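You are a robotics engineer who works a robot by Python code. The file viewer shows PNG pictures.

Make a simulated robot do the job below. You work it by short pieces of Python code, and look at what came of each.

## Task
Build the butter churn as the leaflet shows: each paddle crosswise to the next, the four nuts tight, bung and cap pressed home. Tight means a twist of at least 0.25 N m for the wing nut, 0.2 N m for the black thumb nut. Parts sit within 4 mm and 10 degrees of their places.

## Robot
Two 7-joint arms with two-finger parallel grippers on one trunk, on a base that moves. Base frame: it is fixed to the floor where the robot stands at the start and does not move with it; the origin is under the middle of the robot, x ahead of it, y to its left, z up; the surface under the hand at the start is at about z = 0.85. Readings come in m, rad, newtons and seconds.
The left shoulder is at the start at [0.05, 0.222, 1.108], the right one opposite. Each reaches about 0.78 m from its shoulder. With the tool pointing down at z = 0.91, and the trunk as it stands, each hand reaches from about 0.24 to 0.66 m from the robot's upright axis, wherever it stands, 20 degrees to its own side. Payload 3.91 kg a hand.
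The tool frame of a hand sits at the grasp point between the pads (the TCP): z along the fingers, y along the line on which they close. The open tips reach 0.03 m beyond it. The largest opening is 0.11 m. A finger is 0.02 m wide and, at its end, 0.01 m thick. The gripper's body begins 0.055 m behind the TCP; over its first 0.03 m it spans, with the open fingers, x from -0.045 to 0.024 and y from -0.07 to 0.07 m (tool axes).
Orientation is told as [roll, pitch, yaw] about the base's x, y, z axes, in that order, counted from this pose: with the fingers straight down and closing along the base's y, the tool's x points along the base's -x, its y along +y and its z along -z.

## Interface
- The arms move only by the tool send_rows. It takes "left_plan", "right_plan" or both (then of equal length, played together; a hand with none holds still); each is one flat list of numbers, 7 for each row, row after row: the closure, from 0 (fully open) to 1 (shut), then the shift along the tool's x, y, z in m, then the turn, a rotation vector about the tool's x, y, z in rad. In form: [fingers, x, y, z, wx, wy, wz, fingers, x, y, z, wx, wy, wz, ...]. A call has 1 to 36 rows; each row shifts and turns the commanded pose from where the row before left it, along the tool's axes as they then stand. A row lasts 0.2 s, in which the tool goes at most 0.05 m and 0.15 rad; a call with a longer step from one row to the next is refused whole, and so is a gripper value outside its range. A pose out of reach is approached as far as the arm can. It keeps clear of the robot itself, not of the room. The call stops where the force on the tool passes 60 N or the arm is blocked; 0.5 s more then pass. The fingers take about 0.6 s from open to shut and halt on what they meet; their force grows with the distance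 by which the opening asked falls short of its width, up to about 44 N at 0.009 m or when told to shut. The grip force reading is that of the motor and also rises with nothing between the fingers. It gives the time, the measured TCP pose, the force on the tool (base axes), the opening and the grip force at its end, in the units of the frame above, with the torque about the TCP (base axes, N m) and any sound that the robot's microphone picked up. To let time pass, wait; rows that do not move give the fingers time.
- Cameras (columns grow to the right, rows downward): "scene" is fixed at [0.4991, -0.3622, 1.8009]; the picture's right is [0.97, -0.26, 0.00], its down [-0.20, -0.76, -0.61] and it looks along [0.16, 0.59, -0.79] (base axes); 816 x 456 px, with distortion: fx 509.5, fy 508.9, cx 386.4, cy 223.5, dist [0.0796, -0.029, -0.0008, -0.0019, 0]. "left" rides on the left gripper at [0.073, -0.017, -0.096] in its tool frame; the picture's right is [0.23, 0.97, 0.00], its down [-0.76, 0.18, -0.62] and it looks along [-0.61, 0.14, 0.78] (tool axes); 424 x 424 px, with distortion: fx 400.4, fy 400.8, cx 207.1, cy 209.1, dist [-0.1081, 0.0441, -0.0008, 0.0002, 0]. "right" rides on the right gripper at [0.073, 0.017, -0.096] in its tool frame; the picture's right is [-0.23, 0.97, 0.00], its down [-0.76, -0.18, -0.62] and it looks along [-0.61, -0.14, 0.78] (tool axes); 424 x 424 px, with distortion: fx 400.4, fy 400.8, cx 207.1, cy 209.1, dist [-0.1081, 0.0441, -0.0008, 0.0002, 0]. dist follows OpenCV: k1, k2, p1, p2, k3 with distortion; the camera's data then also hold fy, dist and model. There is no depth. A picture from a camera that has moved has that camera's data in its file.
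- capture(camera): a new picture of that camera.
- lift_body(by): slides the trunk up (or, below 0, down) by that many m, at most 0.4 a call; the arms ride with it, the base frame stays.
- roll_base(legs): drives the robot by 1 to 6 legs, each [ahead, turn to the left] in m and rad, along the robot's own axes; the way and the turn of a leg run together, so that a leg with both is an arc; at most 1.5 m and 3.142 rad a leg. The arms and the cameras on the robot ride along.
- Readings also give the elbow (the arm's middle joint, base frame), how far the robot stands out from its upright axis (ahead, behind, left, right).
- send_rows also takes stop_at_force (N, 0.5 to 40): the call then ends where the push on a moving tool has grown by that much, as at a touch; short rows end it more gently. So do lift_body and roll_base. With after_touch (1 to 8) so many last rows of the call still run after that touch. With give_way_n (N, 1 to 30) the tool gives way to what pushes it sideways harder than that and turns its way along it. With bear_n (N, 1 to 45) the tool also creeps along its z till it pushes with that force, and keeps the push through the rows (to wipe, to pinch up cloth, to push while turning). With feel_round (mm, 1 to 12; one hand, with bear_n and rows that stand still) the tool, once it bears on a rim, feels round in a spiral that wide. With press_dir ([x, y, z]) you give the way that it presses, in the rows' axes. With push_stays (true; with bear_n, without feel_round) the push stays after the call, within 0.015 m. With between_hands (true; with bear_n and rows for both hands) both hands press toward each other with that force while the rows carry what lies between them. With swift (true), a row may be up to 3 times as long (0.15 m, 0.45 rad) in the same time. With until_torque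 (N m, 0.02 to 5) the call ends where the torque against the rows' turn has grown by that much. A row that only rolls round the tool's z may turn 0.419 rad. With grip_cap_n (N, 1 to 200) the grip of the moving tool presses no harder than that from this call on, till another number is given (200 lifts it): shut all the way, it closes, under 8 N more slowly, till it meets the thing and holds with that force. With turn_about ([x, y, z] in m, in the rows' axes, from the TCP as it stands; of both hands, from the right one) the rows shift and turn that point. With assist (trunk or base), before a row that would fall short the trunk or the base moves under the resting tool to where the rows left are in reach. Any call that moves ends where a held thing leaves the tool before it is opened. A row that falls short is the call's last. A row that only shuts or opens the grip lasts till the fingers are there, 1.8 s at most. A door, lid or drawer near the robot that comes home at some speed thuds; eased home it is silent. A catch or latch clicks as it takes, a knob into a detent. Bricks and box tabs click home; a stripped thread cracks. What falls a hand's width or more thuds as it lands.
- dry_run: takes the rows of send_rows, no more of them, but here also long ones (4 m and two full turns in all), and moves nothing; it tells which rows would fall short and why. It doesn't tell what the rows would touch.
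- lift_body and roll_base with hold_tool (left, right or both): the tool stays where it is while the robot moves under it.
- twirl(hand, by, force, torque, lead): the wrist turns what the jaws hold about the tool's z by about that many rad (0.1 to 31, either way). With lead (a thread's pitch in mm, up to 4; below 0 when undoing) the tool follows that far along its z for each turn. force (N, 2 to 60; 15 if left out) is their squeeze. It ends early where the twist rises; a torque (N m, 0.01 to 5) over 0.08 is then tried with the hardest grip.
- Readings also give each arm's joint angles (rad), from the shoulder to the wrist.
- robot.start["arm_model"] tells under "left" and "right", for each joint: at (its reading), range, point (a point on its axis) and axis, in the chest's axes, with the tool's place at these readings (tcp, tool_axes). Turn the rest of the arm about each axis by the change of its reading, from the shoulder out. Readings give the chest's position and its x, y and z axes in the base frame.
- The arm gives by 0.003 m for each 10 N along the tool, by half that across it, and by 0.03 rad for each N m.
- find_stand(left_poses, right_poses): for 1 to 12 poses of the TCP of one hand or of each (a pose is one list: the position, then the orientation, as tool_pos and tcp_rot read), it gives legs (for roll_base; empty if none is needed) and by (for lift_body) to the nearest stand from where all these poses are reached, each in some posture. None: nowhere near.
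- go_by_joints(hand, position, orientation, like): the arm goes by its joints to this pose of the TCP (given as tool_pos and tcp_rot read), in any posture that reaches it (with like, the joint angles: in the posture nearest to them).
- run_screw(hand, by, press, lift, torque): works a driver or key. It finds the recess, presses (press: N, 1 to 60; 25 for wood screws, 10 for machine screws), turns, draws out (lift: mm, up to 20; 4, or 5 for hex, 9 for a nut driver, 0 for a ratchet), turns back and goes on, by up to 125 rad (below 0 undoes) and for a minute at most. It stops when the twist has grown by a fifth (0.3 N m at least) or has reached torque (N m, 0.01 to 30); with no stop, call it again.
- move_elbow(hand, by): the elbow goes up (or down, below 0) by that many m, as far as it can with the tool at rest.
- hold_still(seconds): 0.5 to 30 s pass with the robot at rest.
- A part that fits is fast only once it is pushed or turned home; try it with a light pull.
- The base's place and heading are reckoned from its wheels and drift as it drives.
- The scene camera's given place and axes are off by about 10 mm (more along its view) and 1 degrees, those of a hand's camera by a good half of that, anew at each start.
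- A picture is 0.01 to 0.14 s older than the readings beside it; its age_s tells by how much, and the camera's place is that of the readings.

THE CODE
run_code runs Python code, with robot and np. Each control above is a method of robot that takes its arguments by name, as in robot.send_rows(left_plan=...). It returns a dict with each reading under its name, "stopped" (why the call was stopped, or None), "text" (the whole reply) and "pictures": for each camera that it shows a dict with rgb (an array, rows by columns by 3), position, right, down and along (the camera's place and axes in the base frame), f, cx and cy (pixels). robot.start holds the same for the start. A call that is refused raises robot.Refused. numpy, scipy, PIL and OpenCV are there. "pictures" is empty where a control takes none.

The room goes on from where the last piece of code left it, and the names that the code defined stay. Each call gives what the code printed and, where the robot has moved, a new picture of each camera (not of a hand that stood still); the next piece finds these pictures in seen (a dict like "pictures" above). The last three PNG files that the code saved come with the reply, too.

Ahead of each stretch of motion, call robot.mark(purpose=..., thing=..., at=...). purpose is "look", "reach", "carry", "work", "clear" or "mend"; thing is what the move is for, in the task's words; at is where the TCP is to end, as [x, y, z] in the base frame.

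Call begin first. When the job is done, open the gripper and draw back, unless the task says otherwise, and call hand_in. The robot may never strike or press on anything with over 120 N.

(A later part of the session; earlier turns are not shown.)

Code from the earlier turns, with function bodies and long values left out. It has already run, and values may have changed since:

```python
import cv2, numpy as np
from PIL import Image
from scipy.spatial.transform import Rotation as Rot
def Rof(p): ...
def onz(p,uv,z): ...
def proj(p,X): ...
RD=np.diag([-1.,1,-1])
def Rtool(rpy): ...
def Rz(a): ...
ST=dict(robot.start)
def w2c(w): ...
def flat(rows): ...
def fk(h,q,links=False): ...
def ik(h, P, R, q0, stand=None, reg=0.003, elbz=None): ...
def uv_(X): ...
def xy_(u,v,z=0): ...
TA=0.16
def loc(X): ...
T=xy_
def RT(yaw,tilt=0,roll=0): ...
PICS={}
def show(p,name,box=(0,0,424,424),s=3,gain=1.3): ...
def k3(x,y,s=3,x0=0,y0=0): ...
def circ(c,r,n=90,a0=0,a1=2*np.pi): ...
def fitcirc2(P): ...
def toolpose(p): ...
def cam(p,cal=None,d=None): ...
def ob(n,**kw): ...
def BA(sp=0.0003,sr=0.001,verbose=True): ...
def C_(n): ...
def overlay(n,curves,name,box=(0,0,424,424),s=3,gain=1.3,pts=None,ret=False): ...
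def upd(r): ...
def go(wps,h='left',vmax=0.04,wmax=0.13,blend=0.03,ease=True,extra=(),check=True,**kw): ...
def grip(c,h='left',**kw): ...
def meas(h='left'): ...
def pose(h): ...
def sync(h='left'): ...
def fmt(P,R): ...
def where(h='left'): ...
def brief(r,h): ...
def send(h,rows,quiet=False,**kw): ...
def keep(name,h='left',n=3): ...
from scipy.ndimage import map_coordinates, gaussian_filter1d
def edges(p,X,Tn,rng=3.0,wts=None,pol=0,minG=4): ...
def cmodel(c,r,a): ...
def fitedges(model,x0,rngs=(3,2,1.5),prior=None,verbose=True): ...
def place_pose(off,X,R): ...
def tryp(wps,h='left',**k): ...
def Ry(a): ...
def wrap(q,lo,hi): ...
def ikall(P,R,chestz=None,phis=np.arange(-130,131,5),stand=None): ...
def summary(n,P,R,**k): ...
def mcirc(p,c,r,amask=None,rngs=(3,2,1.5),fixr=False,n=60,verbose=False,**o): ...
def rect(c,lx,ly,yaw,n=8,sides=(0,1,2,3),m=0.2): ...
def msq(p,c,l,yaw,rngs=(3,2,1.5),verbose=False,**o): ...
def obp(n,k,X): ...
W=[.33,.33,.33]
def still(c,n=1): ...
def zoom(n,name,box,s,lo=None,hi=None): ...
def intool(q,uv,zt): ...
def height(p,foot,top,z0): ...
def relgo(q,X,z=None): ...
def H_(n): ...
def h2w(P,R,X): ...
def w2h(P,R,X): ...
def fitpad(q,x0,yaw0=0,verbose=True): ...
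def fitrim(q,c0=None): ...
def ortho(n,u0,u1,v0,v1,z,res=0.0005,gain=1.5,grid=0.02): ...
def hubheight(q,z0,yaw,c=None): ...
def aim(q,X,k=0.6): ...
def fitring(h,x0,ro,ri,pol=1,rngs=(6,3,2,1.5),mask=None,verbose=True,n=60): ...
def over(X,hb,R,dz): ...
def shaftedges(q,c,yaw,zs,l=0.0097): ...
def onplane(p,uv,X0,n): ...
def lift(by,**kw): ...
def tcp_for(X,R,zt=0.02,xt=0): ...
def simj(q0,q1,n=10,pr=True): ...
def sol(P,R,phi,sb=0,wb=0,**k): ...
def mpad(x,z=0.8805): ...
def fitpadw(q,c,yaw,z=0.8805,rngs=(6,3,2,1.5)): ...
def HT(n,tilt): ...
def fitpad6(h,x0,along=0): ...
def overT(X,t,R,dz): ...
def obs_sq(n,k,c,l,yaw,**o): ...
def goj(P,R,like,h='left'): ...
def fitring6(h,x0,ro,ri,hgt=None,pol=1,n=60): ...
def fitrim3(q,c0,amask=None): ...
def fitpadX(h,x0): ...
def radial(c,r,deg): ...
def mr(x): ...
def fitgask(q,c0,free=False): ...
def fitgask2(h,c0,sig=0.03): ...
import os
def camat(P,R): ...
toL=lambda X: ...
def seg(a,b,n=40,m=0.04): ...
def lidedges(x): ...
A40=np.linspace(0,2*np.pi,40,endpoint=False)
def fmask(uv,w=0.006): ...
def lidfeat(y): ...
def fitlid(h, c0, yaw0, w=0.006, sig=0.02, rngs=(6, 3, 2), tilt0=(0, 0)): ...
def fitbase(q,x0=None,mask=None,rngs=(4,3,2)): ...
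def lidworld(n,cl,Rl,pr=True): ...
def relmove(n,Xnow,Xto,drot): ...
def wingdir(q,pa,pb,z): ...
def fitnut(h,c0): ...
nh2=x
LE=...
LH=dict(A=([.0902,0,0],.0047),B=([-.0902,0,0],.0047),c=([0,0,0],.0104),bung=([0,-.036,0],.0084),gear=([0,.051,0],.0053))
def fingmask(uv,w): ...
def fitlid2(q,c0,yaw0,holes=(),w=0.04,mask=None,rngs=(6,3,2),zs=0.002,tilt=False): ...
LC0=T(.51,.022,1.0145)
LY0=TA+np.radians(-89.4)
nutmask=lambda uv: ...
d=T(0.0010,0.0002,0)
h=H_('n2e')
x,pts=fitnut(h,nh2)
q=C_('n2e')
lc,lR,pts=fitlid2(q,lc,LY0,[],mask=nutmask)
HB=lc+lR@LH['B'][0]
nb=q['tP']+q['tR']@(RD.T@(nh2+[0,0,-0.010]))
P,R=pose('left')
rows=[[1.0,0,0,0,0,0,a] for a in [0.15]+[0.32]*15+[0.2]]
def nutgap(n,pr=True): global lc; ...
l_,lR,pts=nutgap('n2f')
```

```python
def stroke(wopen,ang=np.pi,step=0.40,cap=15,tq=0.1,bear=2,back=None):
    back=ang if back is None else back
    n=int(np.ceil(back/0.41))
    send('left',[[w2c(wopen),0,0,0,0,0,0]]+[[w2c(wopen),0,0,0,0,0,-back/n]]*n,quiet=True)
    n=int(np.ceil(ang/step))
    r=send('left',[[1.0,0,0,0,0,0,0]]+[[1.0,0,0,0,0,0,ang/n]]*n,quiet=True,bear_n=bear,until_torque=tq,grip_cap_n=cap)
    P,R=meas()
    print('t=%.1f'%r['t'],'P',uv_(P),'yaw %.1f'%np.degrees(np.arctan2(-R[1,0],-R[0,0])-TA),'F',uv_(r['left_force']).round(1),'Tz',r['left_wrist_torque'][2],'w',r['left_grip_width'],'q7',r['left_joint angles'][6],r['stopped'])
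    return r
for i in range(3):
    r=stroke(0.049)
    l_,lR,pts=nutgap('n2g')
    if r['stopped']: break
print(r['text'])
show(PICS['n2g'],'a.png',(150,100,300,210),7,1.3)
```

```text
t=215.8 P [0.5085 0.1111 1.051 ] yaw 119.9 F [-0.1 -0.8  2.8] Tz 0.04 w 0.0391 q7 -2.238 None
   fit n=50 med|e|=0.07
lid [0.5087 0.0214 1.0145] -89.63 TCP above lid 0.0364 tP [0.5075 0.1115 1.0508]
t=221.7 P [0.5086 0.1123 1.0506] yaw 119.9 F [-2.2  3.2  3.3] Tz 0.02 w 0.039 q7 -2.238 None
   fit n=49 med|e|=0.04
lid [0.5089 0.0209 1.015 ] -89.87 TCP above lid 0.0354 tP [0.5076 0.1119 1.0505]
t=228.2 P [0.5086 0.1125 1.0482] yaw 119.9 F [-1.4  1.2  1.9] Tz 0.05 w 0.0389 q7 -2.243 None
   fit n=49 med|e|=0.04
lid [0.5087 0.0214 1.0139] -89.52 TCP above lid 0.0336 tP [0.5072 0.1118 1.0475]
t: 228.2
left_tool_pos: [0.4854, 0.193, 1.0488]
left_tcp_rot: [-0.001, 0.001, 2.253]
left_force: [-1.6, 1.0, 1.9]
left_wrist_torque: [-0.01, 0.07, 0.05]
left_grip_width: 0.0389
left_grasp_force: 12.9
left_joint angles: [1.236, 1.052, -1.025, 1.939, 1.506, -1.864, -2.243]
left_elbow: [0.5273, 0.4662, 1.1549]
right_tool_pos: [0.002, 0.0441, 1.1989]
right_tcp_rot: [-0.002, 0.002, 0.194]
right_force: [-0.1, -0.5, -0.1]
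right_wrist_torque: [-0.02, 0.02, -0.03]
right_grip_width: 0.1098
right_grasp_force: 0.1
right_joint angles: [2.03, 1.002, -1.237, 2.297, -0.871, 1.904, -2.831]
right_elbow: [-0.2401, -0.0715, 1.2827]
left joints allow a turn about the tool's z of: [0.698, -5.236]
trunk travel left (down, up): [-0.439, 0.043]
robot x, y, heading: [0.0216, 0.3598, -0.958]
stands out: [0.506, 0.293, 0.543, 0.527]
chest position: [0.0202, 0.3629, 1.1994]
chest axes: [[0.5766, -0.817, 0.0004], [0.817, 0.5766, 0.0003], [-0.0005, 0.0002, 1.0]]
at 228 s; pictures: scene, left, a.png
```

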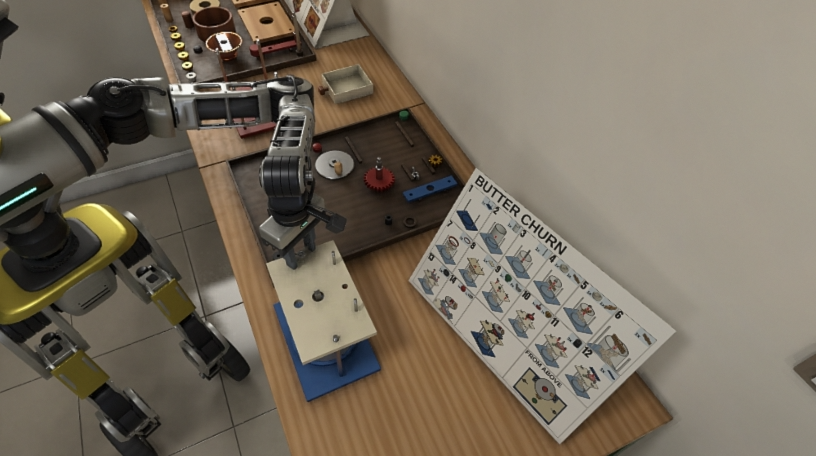

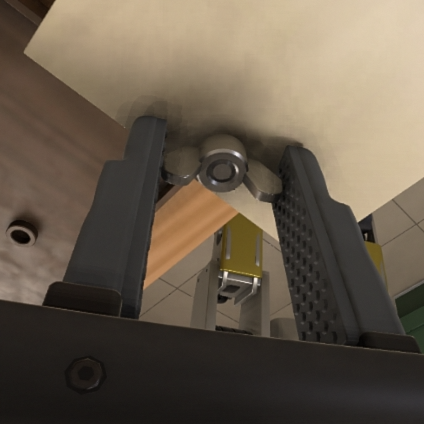

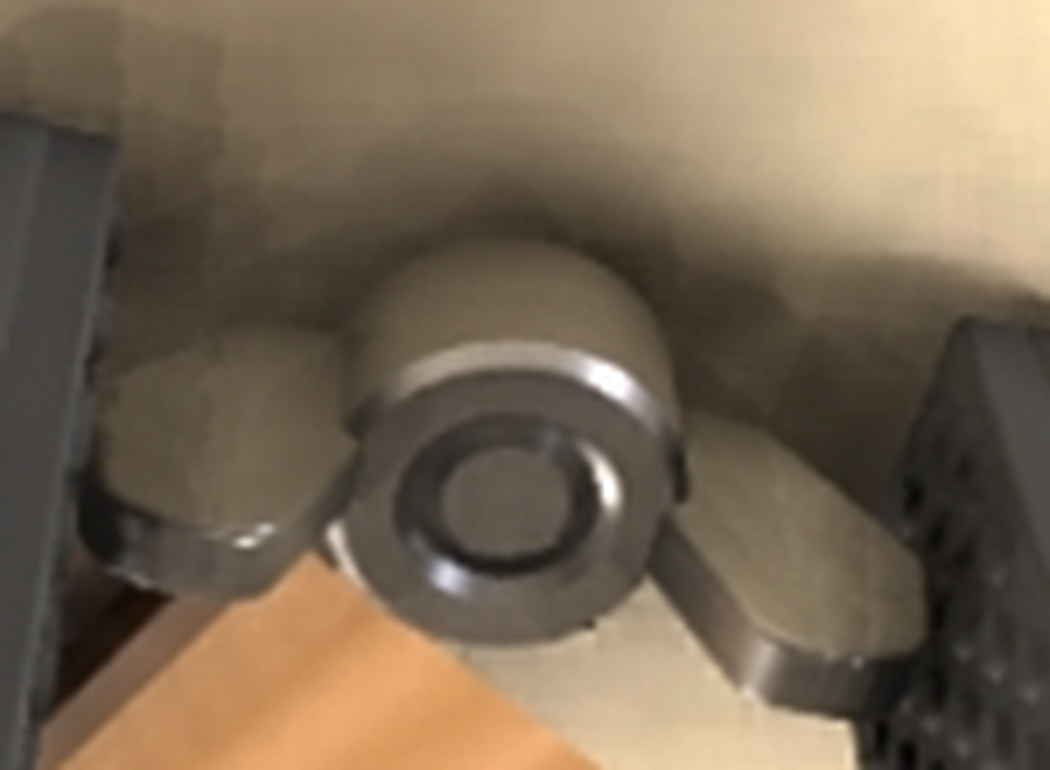

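```python
def stroke(wopen,ang=np.pi,step=0.40,cap=15,tq=0.1,dz=0.0006,back=None,dxy=(0,0)):
    back=ang if back is None else back
    n=int(np.ceil(back/0.41))
    rows=[[w2c(wopen),0,0,0,0,0,0]]+[[w2c(wopen),0,0,0,0,0,-back/n]]*n
    send('left',rows,quiet=True)
    P,R=pose('left');d=R.T@T(dxy[0],dxy[1],-dz)
    n=int(np.ceil(ang/step))
    r=send('left',[[1.0,*d,0,0,0],[1.0,0,0,0,0,0,0]]+[[1.0,0,0,0,0,0,ang/n]]*n,quiet=True,until_torque=tq,grip_cap_n=cap)
    P,R=np.array(r['left_tool_pos']),Rtool(r['left_tcp_rot'])
    print('t=%.1f'%r['t'],'P',uv_(P),'yaw %.1f'%np.degrees(np.arctan2(-R[1,0],-R[0,0])-TA),'F',uv_(r['left_force']).round(1),'Tz',r['left_wrist_torque'][2],'w',r['left_grip_width'],'q7',r['left_joint angles'][6],'elb z',r['left_elbow'][2],r['stopped'])
    return r
for i in range(3):
    r=stroke(0.049,dz=(-0.001 if i==0 else 0.0006),dxy=((-0.0002,0) if i==0 else (0,0)))
    if r['stopped']: break
l_,lR,pts=nutgap('n2h')
show(PICS['n2h'],'a.png',(150,100,300,210),7,1.3)
```

```text
t=233.2 P [0.5089 0.1118 1.0491] yaw 120.0 F [-2.1  2.3  0.6] Tz 0.02 w 0.0384 q7 -2.234 elb z 1.1639 None
t=238.9 P [0.5088 0.1112 1.0496] yaw 153.2 F [ 0.3  0.1 -1.2] Tz -0.02 w 0.0243 q7 -1.658 elb z 1.1592 stopped in row 10 (left hand): the held thing left the tool; the commanded pose is now the measured one
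   fit n=57 med|e|=0.08
lid [0.5077 0.0214 1.014 ] -89.12 TCP above lid 0.0357 tP [0.5076 0.11   1.0496]
at 239 s; pictures: scene, left, a.png
```

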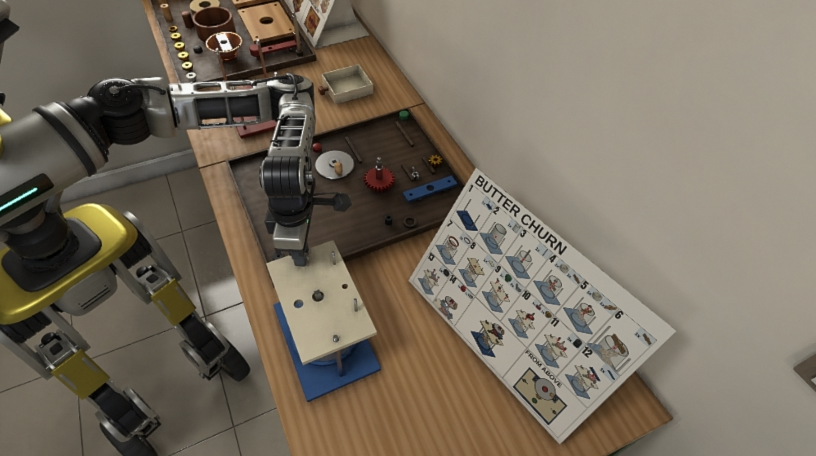

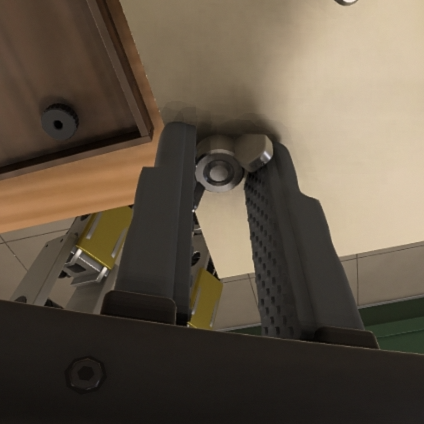

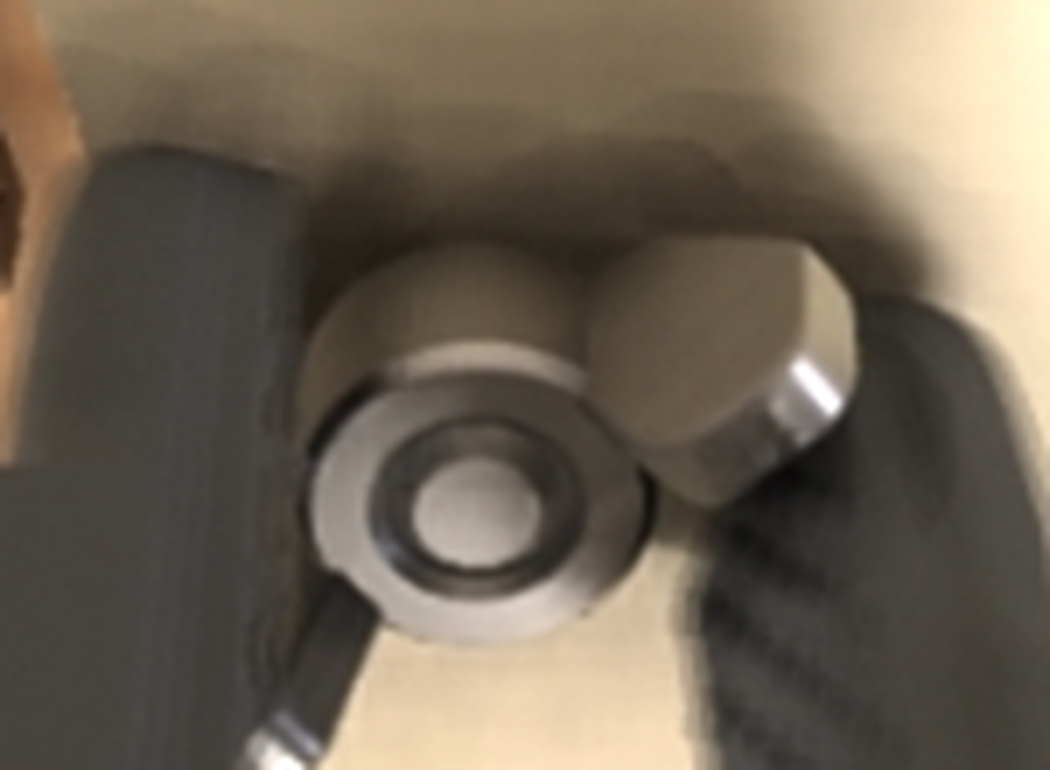

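```python
print(r['text'])
q=C_('n2h');h=H_('n2h')
HB=l_+lR@LH['B'][0];print('hole',uv_(HB))
for z in (1.025,1.026,1.027): print(z,'ring',uv_(onz(q,k3(480,503,7,150,100),z)),'tip',uv_(onz(q,k3(477,512,7,150,100),z)))
ct,rt,_=mcirc(q,onz(q,k3(477,512,7,150,100),1.027),0.003,wts=W,pol=-1);print(uv_(ct),rt)
for z in (1.034,1.036):
    a=onz(q,k3(780,425,7,150,100),z);b=onz(q,k3(285,760,7,150,100),z);print(uv_(a),uv_(b),np.degrees(np.arctan2((a-ct)[1],(a-ct)[0])-TA),np.degrees(np.arctan2((a-b)[1],(a-b)[0])-TA))
where()
show(PICS['n2h'],'a.png',(130,100,330,260),5,1.5)
```

```text
t: 238.9
left_tool_pos: [0.4846, 0.1908, 1.0496]
left_tcp_rot: [0.0, 0.002, 2.833]
left_force: [0.3, 0.1, -1.2]
left_wrist_torque: [-0.02, -0.02, -0.02]
left_grip_width: 0.0243
left_grasp_force: 0.1
left_joint angles: [1.276, 1.058, -1.07, 1.936, 1.518, -1.848, -1.658]
left_elbow: [0.5264, 0.4665, 1.1592]
right_tool_pos: [0.0025, 0.0438, 1.1988]
right_tcp_rot: [-0.002, 0.004, 0.194]
right_force: [0.5, -0.5, -0.1]
right_wrist_torque: [0.04, -0.01, -0.02]
right_grip_width: 0.1098
right_grasp_force: 0.2
right_joint angles: [2.032, 1.002, -1.237, 2.295, -0.869, 1.906, -2.831]
right_elbow: [-0.2416, -0.0734, 1.2827]
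left joints allow a turn about the tool's z of: [1.222, -4.538]
trunk travel left (down, up): [-0.441, 0.041]
robot x, y, heading: [0.0217, 0.3598, -0.958]
stands out: [0.48, 0.293, 0.543, 0.527]
chest position: [0.0203, 0.3623, 1.1994]
chest axes: [[0.5766, -0.817, -0.0001], [0.817, 0.5766, 0.0], [0.0, -0.0001, 1.0]]
stopped in row 10 (left hand): the held thing left the tool; the commanded pose is now the measured one
hole [0.5063 0.1115 1.014 ]
1.025 ring [0.5056 0.1114 1.025 ] tip [0.5052 0.1117 1.025 ]
1.026 ring [0.5063 0.1113 1.026 ] tip [0.5058 0.1116 1.026 ]
1.027 ring [0.5069 0.1112 1.027 ] tip [0.5065 0.1114 1.027 ]
[0.5064 0.1115 1.027 ] 0.002997433499089507
[0.5123 0.0969 1.034 ] [0.4996 0.1224 1.034 ] -68.03556688646503 -63.59380551158264
[0.5135 0.0969 1.036 ] [0.5011 0.122  1.036 ] -63.862777831054395 -63.59380551158269
   cmd  [0.5087 0.1102 1.0494] roll -0.01 tilt -0.09 yaw 153.12
   read [0.5088 0.1112 1.0496] roll 0.00 tilt -0.11 yaw 153.15
   cam  [0.5076 0.11   1.0496] roll 0.03 tilt -0.07 yaw 153.33
at 239 s; pictures: a.png
```

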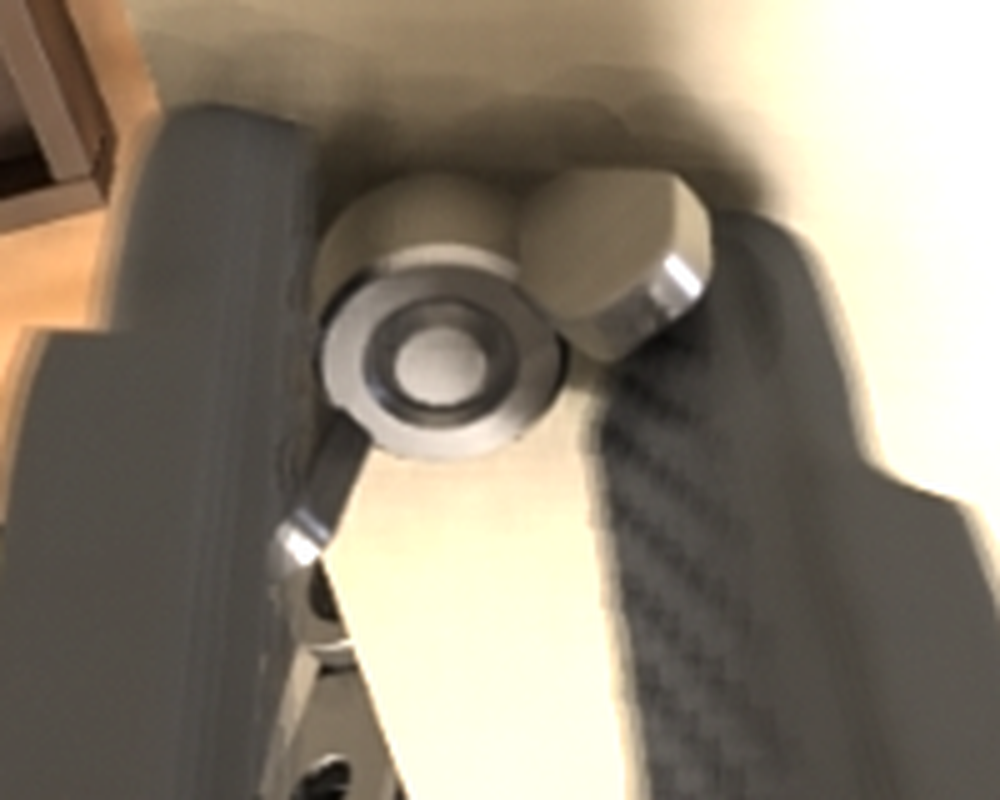

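```python
r=upd(robot.hold_still(seconds=0.5));brief(r,'left')
l_,lR,pts=nutgap('n2i')
show(PICS['n2i'],'a.png',(130,100,330,260),5,1.5)
```

```text
t=240.0 left F [1.5 2.8 0.8] T [ 0.    0.   -0.04] w 0.0158 gf 12.8 elb [0.59 0.38 1.16] q [1.276, 1.058, -1.07, 1.936, 1.518, -1.852, -1.658] chest z 1.1995 stopped: None
   fit n=49 med|e|=0.10
lid [0.5078 0.0207 1.014 ] -89.25 TCP above lid 0.0355 tP [0.5079 0.1103 1.0495]
at 240 s; pictures: scene, a.png
```

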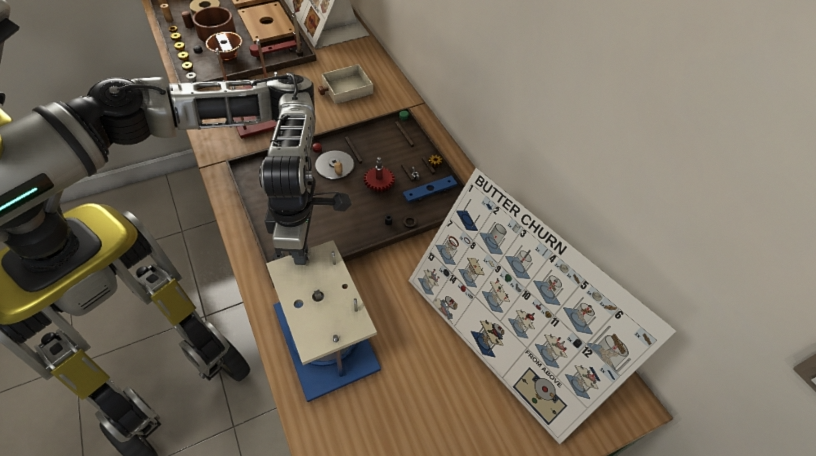

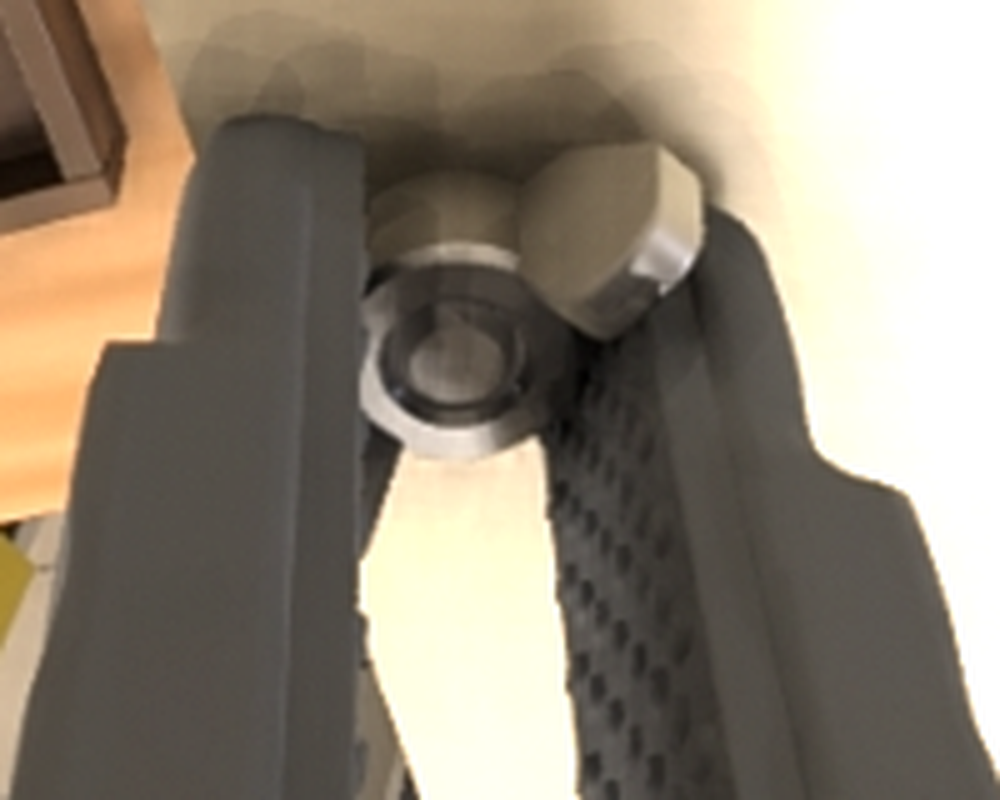

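```python
P,R=pose('left');d=R.T@T(0.0002,0.0005,-0.0003)
def tz(n=1):
    r=upd(robot.hold_still(seconds=0.5));return r
r=send('left',[[1.0,*d,0,0,0]]+[[1.0,0,0,0,0,0,0.19]]*6,until_torque=0.28,grip_cap_n=200);where()
l_,lR,pts=nutgap('n2j')
show(PICS['n2j'],'a.png',(130,100,330,260),5,1.5)
```

```text
t=242.0 left F [-3.2 -2.  -1.1] T [-0.01  0.02  0.07] w 0.0149 gf 44.3 elb [0.6  0.38 1.17] q [1.288, 1.066, -1.087, 1.937, 1.527, -1.833, -2.81] chest z 1.1995 stopped: None
   cmd  [0.5089 0.1107 1.0491] roll -0.09 tilt -0.03 yaw 87.80
   read [0.5095 0.1133 1.0489] roll 0.17 tilt -0.23 yaw 87.38
   cam  [0.507  0.1102 1.0482] roll 0.15 tilt -0.14 yaw 87.35
   fit n=55 med|e|=0.08
lid [0.5082 0.0208 1.0146] -89.67 TCP above lid 0.0336 tP [0.507  0.1102 1.0482]
at 242 s; pictures: scene, left, a.png
```

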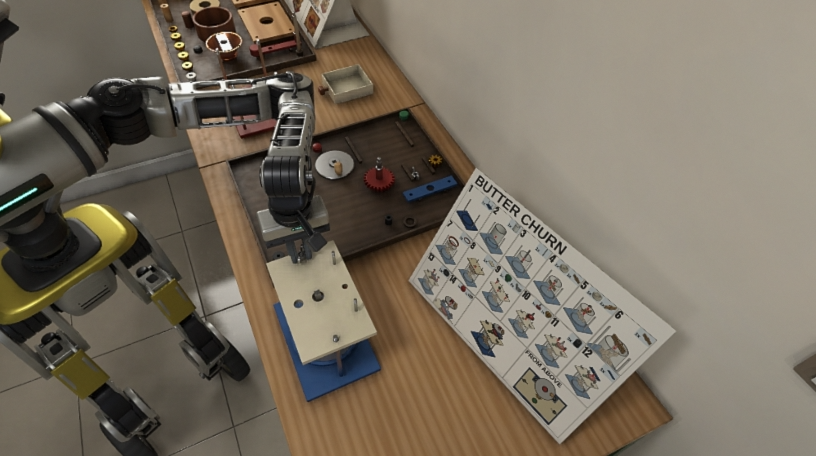

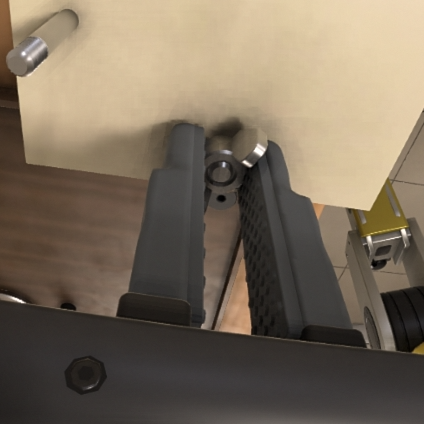

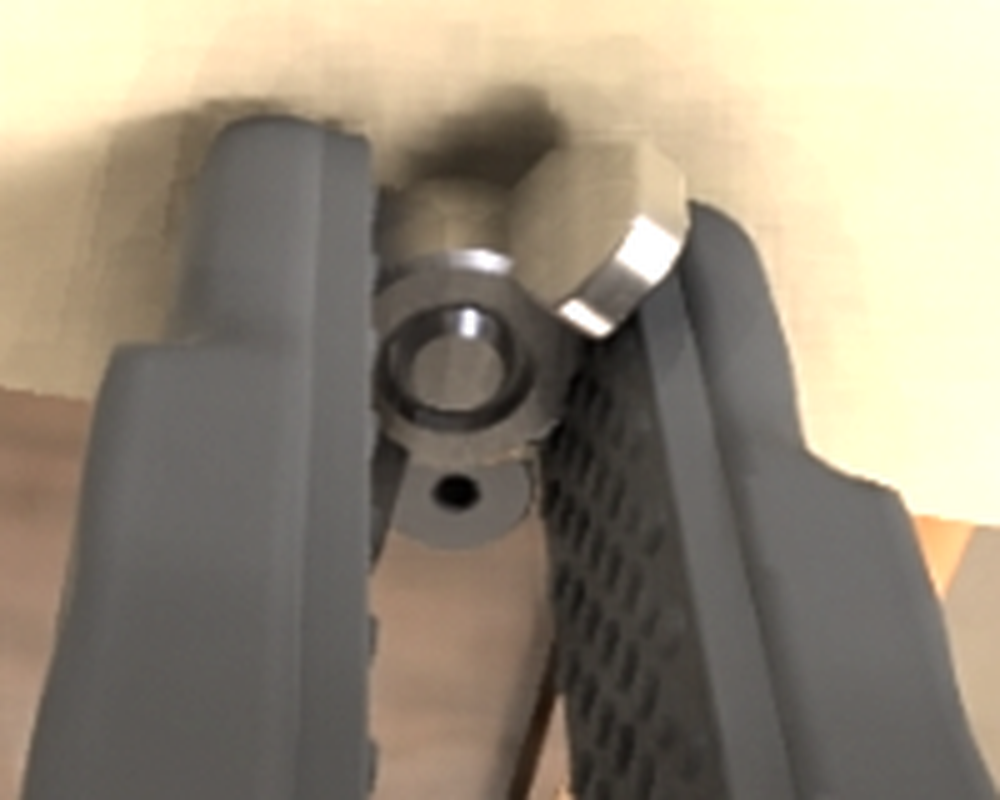

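```python
def stroke(wopen,back,ang,step=0.2,cap=30,tq=0.2,d=(0,0,0),pitch=0.00125):
    P,R=pose('left');dl=R.T@T(*d);n=int(np.ceil(back/0.41))
    send('left',[[w2c(wopen),*dl,0,0,0]]+[[w2c(wopen),0,0,0,0,0,-back/n]]*n,quiet=True)
    send('left',[[1.0,0,0,0,0,0,0]],quiet=True,grip_cap_n=cap)
    print('   gripped w',ST['left_grip_width'],ST['left_grasp_force'],'F',uv_(ST['left_force']).round(1))
    n=int(np.ceil(ang/step));a=ang/n
    r=send('left',[[1.0,0,0,(pitch*a/2/np.pi if a<=0.149 else 0),0,0,a]]*n,quiet=True,until_torque=tq)
    P,R=np.array(r['left_tool_pos']),Rtool(r['left_tcp_rot'])
    print('t=%.1f'%r['t'],'P',uv_(P),'yaw %.1f'%np.degrees(np.arctan2(-R[1,0],-R[0,0])-TA),'F',uv_(r['left_force']).round(1),'Tz',r['left_wrist_torque'][2],'w',r['left_grip_width'],'q7',r['left_joint angles'][6],'elb z',r['left_elbow'][2],r['stopped'])
    return r
r=stroke(0.049,np.radians(322),np.radians(315),d=(-0.0004,-0.0001,0))
l_,lR,pts=nutgap('n2k')
show(PICS['n2k'],'a.png',(130,100,330,260),5,1.5)
```

```text
gripped w 0.0154 26.7 F [-2.9  1.8  0.6]
t=254.5 P [0.511  0.1116 1.0474] yaw 94.8 F [-1.3  1.2 -0.2] Tz -0.01 w 0.0151 q7 -2.677 elb z 1.1634 None
   fit n=55 med|e|=0.10
lid [0.5099 0.0215 1.0142] -89.05 TCP above lid 0.0331 tP [0.5077 0.111  1.0474]
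at 255 s; pictures: scene, left, a.png
```

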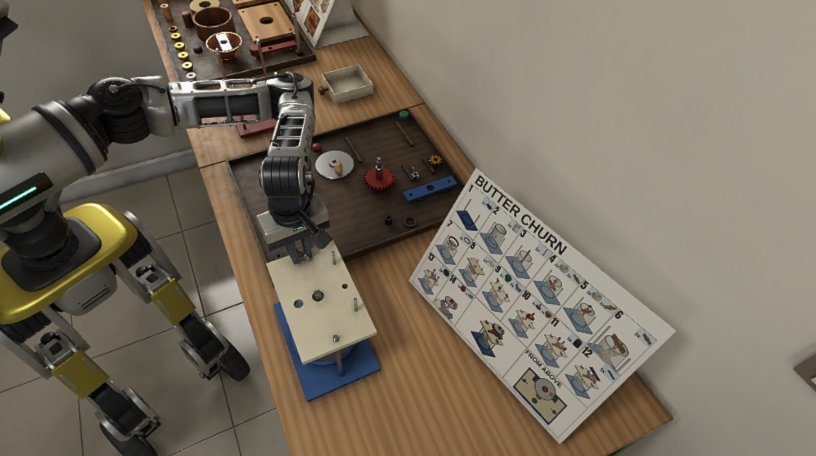

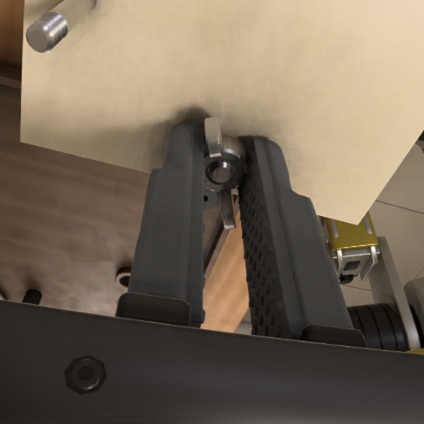

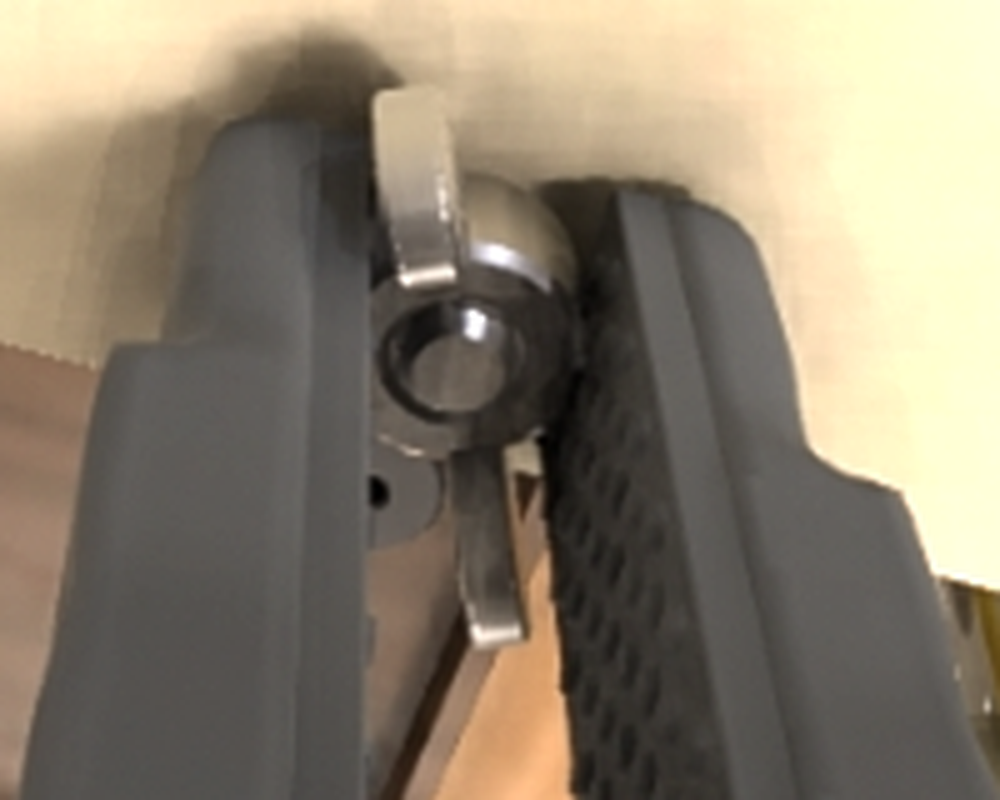

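```python
r=stroke(0.049,np.radians(200),np.radians(208),step=0.148,d=(0,0,0))
l_,lR,pts=nutgap('n2l')
show(PICS['n2l'],'a.png',(130,100,330,260),5,1.5)
```

```text
gripped w 0.0157 26.1 F [ 0.5 -0.5  0. ]
t=264.8 P [0.5101 0.1125 1.048 ] yaw 86.6 F [-2.6  0.9  0. ] Tz 0.06 w 0.015 q7 -2.822 elb z 1.1628 None
   fit n=52 med|e|=0.12
lid [0.5084 0.0195 1.0137] -89.51 TCP above lid 0.0339 tP [0.5077 0.1097 1.0476]
at 265 s; pictures: scene, left, a.png
```

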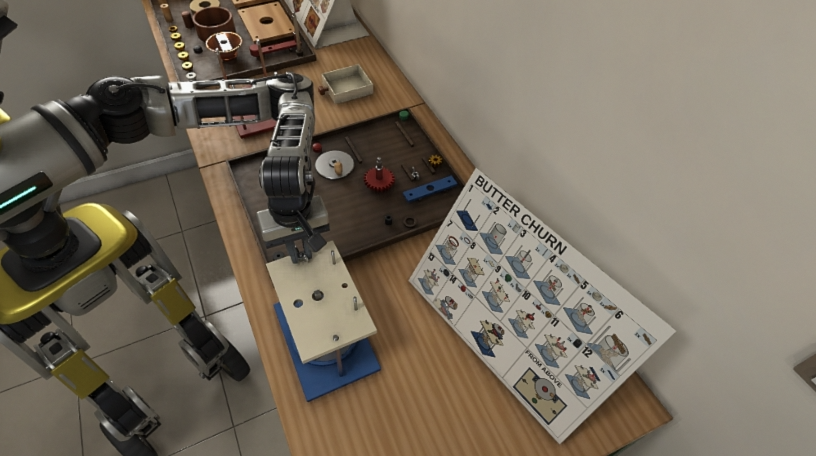

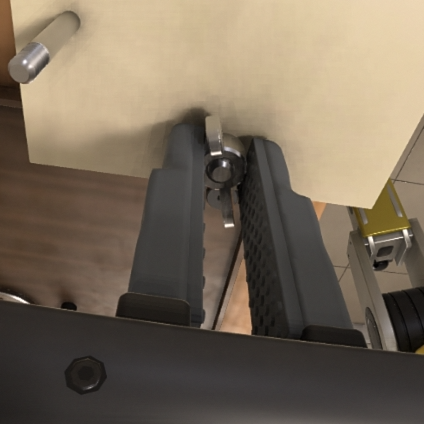

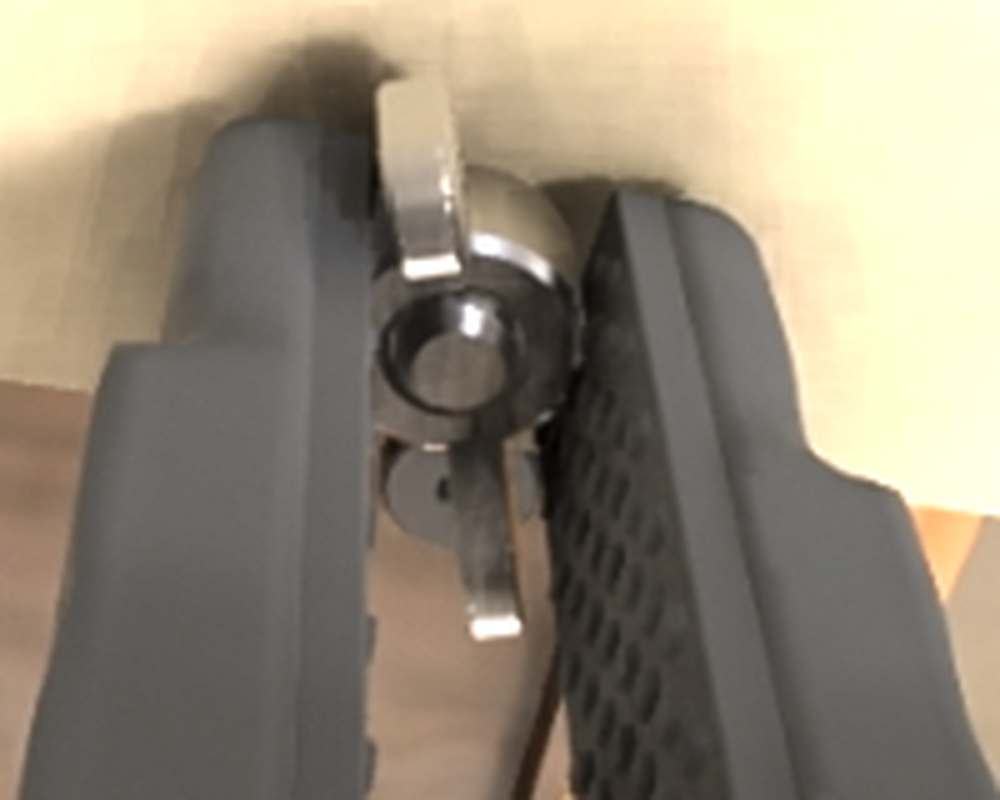

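```python
fs=sorted(os.listdir('pics'));print(len(fs),fs[-12:])
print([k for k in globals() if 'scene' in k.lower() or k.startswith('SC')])
q=C_('n2l')
lc_,lR,pts=fitlid2(q,lc,LY0,[],mask=nutmask,tilt=True,w=0.015);print(uv_(lc_),np.degrees(uv_(lR[:,2])))
def tipfit(n,px,z=1.027):
    q=C_(n);ct,rt,_=mcirc(q,onz(q,px,z),0.003,wts=W,pol=-1,minG=1.5);return ct,rt
for n,px in (('n2k',k3(460,375,5,130,100)),('n2l',k3(457,370,5,130,100))):
    q=C_(n);ct,rt=tipfit(n,px);print(n,uv_(ct),rt)
    ims=[overlay(n,[cmodel(ct-[0,0,d],0.0083,A40)[0],cmodel(ct,0.003,A40)[0],cmodel([ct[0],ct[1],1.0142],0.0083,A40)[0]],'a.png',(195,125,255,200),7,1.6,ret=True) for d in (0.002,0.0035)]
Image.fromarray(np.hstack(ims)).save('a.png')
```

```text
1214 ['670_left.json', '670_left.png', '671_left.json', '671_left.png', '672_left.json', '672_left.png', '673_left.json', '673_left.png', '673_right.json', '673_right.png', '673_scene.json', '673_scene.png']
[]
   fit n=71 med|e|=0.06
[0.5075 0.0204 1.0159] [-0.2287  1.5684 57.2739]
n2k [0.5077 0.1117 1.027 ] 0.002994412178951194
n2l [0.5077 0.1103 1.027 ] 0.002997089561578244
at 265 s; pictures: a.png
```

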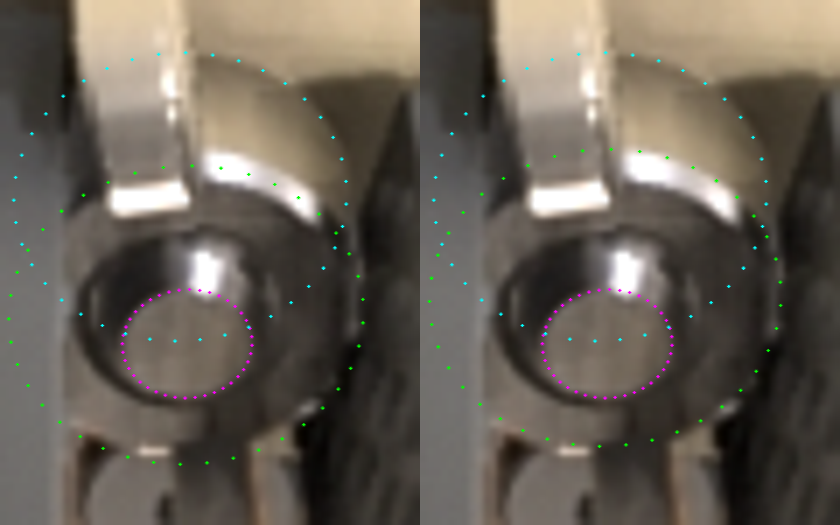

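```python
import json,glob
sc=sorted(glob.glob('pics/*_scene.png'),key=lambda s:int(os.path.basename(s).split('_')[0]))
print(sc[-16:]);print(open(sc[-1].replace('png','json')).read()[:600])
ims=[]
for s_ in [sc[-12],sc[-8],sc[-5],sc[-3],sc[-2],sc[-1]]:
    im=np.array(Image.open(s_).convert('RGB'))[300:402,290:392];im=cv2.resize(im,(408,408),interpolation=cv2.INTER_CUBIC);cv2.putText(im,os.path.basename(s_),(4,16),0,0.6,(0,255,0),1)
    for y in range(0,408,40): cv2.line(im,(0,y),(408,y),(255,0,255),1)
    ims.append(im)
Image.fromarray(np.vstack([np.hstack(ims[:3]),np.hstack(ims[3:])])).save('a.png')
```

```text
['pics/568_scene.png', 'pics/569_scene.png', 'pics/576_scene.png', 'pics/584_scene.png', 'pics/585_scene.png', 'pics/592_scene.png', 'pics/599_scene.png', 'pics/606_scene.png', 'pics/613_scene.png', 'pics/620_scene.png', 'pics/639_scene.png', 'pics/648_scene.png', 'pics/653_scene.png', 'pics/659_scene.png', 'pics/666_scene.png', 'pics/673_scene.png']
{"position": [0.4991, -0.3622, 1.8009], "right": [0.9658, -0.2593, 0.0], "down": [-0.2048, -0.7631, -0.613], "along": [0.1589, 0.592, -0.7901], "f": 509.5, "cx": 386.4, "cy": 223.5, "fy": 508.9, "dist": [0.0796, -0.029, -0.0008, -0.0019, 0], "model": "radial", "age_s": 0.106}
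at 265 s; pictures: a.png
```

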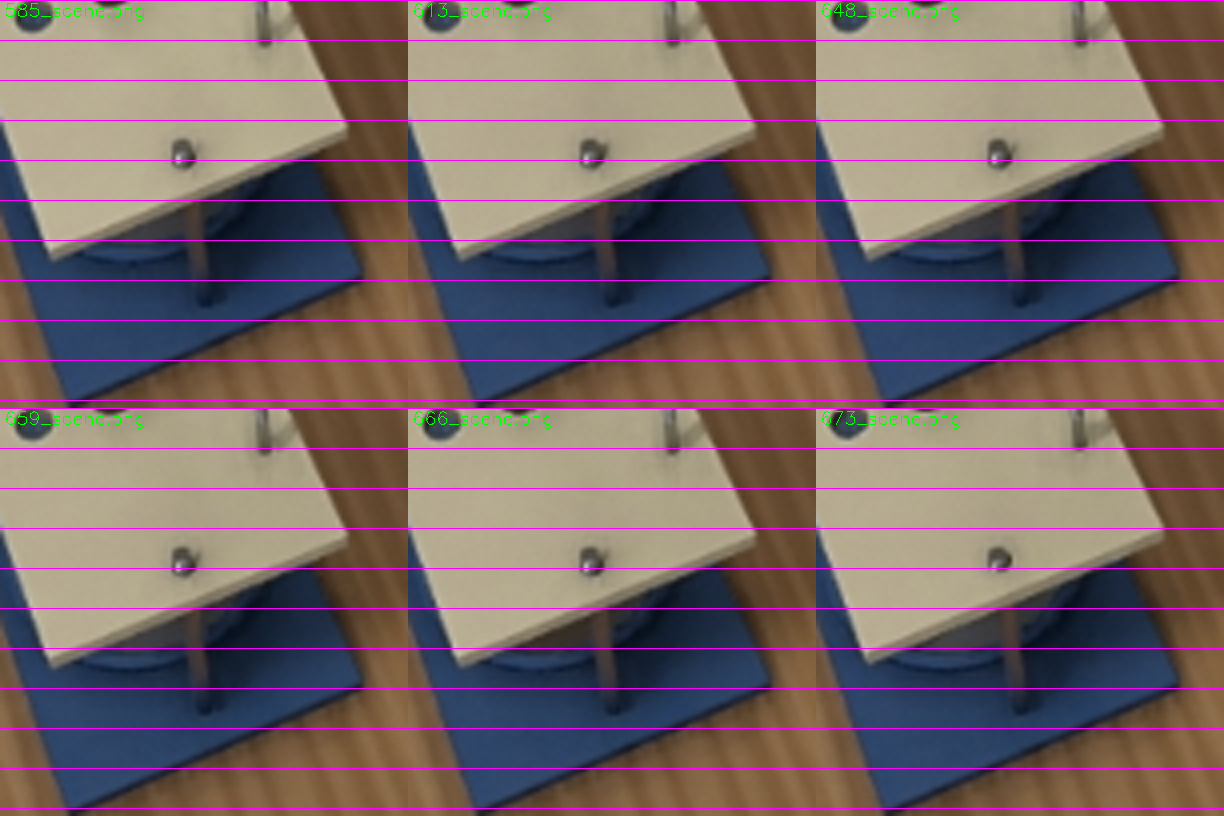

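```python
def edgeoff(fn,p0,p1,rng=3):
    im=np.array(Image.open(fn).convert('RGB')).astype(float).mean(2) if isinstance(fn,str) else fn.astype(float).mean(2)
    p0,p1=np.array(p0,float),np.array(p1,float);t=(p1-p0)/np.linalg.norm(p1-p0);n=np.array([-t[1],t[0]])
    ss=np.arange(-rng,rng+.01,0.1);Q=p0+np.linspace(0,1,40)[:,None,None]*(p1-p0)+ss[None,:,None]*n
    pr=map_coordinates(im,[Q[...,1],Q[...,0]],order=3).mean(0);g=np.abs(np.gradient(pr));i=g.argmax();k=slice(max(i-8,0),i+9)
    return round(float((g[k]**2*ss[k]).sum()/(g[k]**2).sum()),2)
for s_ in sc[-12:]:
    print(s_,'far end',edgeoff(s_,(304,360),(334,349),2),edgeoff(s_,(350,342),(374,332),2),'left edge',edgeoff(s_,(288,320),(301,358)),'base',edgeoff(s_,(312,397),(376,371)), edgeoff(s_,(296,365),(305,395)))
S_=dict(seen['scene']);print(proj(S_,T(.51,-.085,1.014)),proj(S_,T(.51,-.085,1.019)))
```

```text
pics/585_scene.png far end 0.58 0.32 left edge 1.39 base -0.23 1.51
pics/592_scene.png far end 0.58 0.33 left edge 1.4 base -0.22 1.53
pics/599_scene.png far end 0.59 0.32 left edge 1.4 base -0.24 1.53
pics/606_scene.png far end 0.58 0.32 left edge 1.4 base -0.23 1.54
pics/613_scene.png far end 0.57 0.33 left edge 1.4 base -0.24 1.54
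pics/620_scene.png far end 0.58 0.32 left edge 1.4 base -0.23 1.53
pics/639_scene.png far end 0.57 0.32 left edge 1.39 base -0.23 1.54
pics/648_scene.png far end 0.58 0.32 left edge 1.39 base -0.24 1.52
pics/653_scene.png far end 0.59 0.32 left edge 1.4 base -0.24 1.54
pics/659_scene.png far end 0.58 0.32 left edge 1.4 base -0.23 1.54
pics/666_scene.png far end 0.4 0.11 left edge 1.31 base -0.22 1.52
pics/673_scene.png far end 1.69 1.48 left edge 1.2 base -0.22 1.52
[339.913  348.2832] [339.6979 346.9842]
at 265 s; pictures: none, as the robot has not moved
```

```python
def scn(n=3):
    return np.mean([robot.capture(camera='scene')['pictures']['scene']['rgb'].astype(float) for i in range(n)],0)
def farend(im):
    im=np.array(Image.open(im).convert('RGB')).astype(float) if isinstance(im,str) else im
    im=im.mean(2);out=[]
    for p0,p1 in (((304,360),(334,349)),((350,342),(374,332))):
        p0,p1=np.array(p0,float),np.array(p1,float);t=(p1-p0)/np.linalg.norm(p1-p0);n=np.array([-t[1],t[0]])
        ss=np.arange(-4,6,0.1);Q=p0+np.linspace(0,1,40)[:,None,None]*(p1-p0)+ss[None,:,None]*n
        pr=map_coordinates(im,[Q[...,1],Q[...,0]],order=3).mean(0);lv=pr[:8].mean()-15;i=np.argmax(pr<lv);out.append(round(ss[i-1]+0.1*(pr[i-1]-lv)/(pr[i-1]-pr[i]),2))
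    return out
print([farend(s_) for s_ in (sc[-12],sc[-3],sc[-2],sc[-1])])
P,R=pose('left')
robot.mark(purpose='mend',thing='wing nut',at=list(P))
n=13;a=np.radians(215)/n
r=send('left',[[1.0,0,0,-0.0005,0,0,0]]+[[1.0,0,0,0,0,0,-a]]*n,grip_cap_n=200);where()
print(farend(scn()))
l_,lR,pts=nutgap('n2m')
show(PICS['n2m'],'a.png',(130,100,330,260),5,1.5)
```

```text
[[np.float64(0.28), np.float64(0.16)], [np.float64(0.32), np.float64(0.22)], [np.float64(0.16), np.float64(0.0)], [np.float64(-0.93), np.float64(-1.3)]]
t=267.9 left F [-1.6  3.   0.4] T [ 0.13 -0.07 -0.05] w 0.0148 gf 44.0 elb [0.59 0.37 1.16] q [1.25, 1.056, -1.045, 1.939, 1.511, -1.857, 0.935] chest z 1.2008 stopped: None
   cmd  [0.5085 0.1106 1.0489] roll 0.06 tilt 0.07 yaw -58.20
   read [0.5093 0.1134 1.0486] roll 0.06 tilt -0.17 yaw -58.10
   cam  [0.5096 0.1123 1.0489] roll 0.12 tilt -0.10 yaw -58.10
[np.float64(0.1), np.float64(0.25)]
   fit n=52 med|e|=0.07
lid [0.5122 0.0215 1.0147] -88.85 TCP above lid 0.0342 tP [0.5096 0.1123 1.0489]
at 268 s; pictures: scene, left, a.png
```

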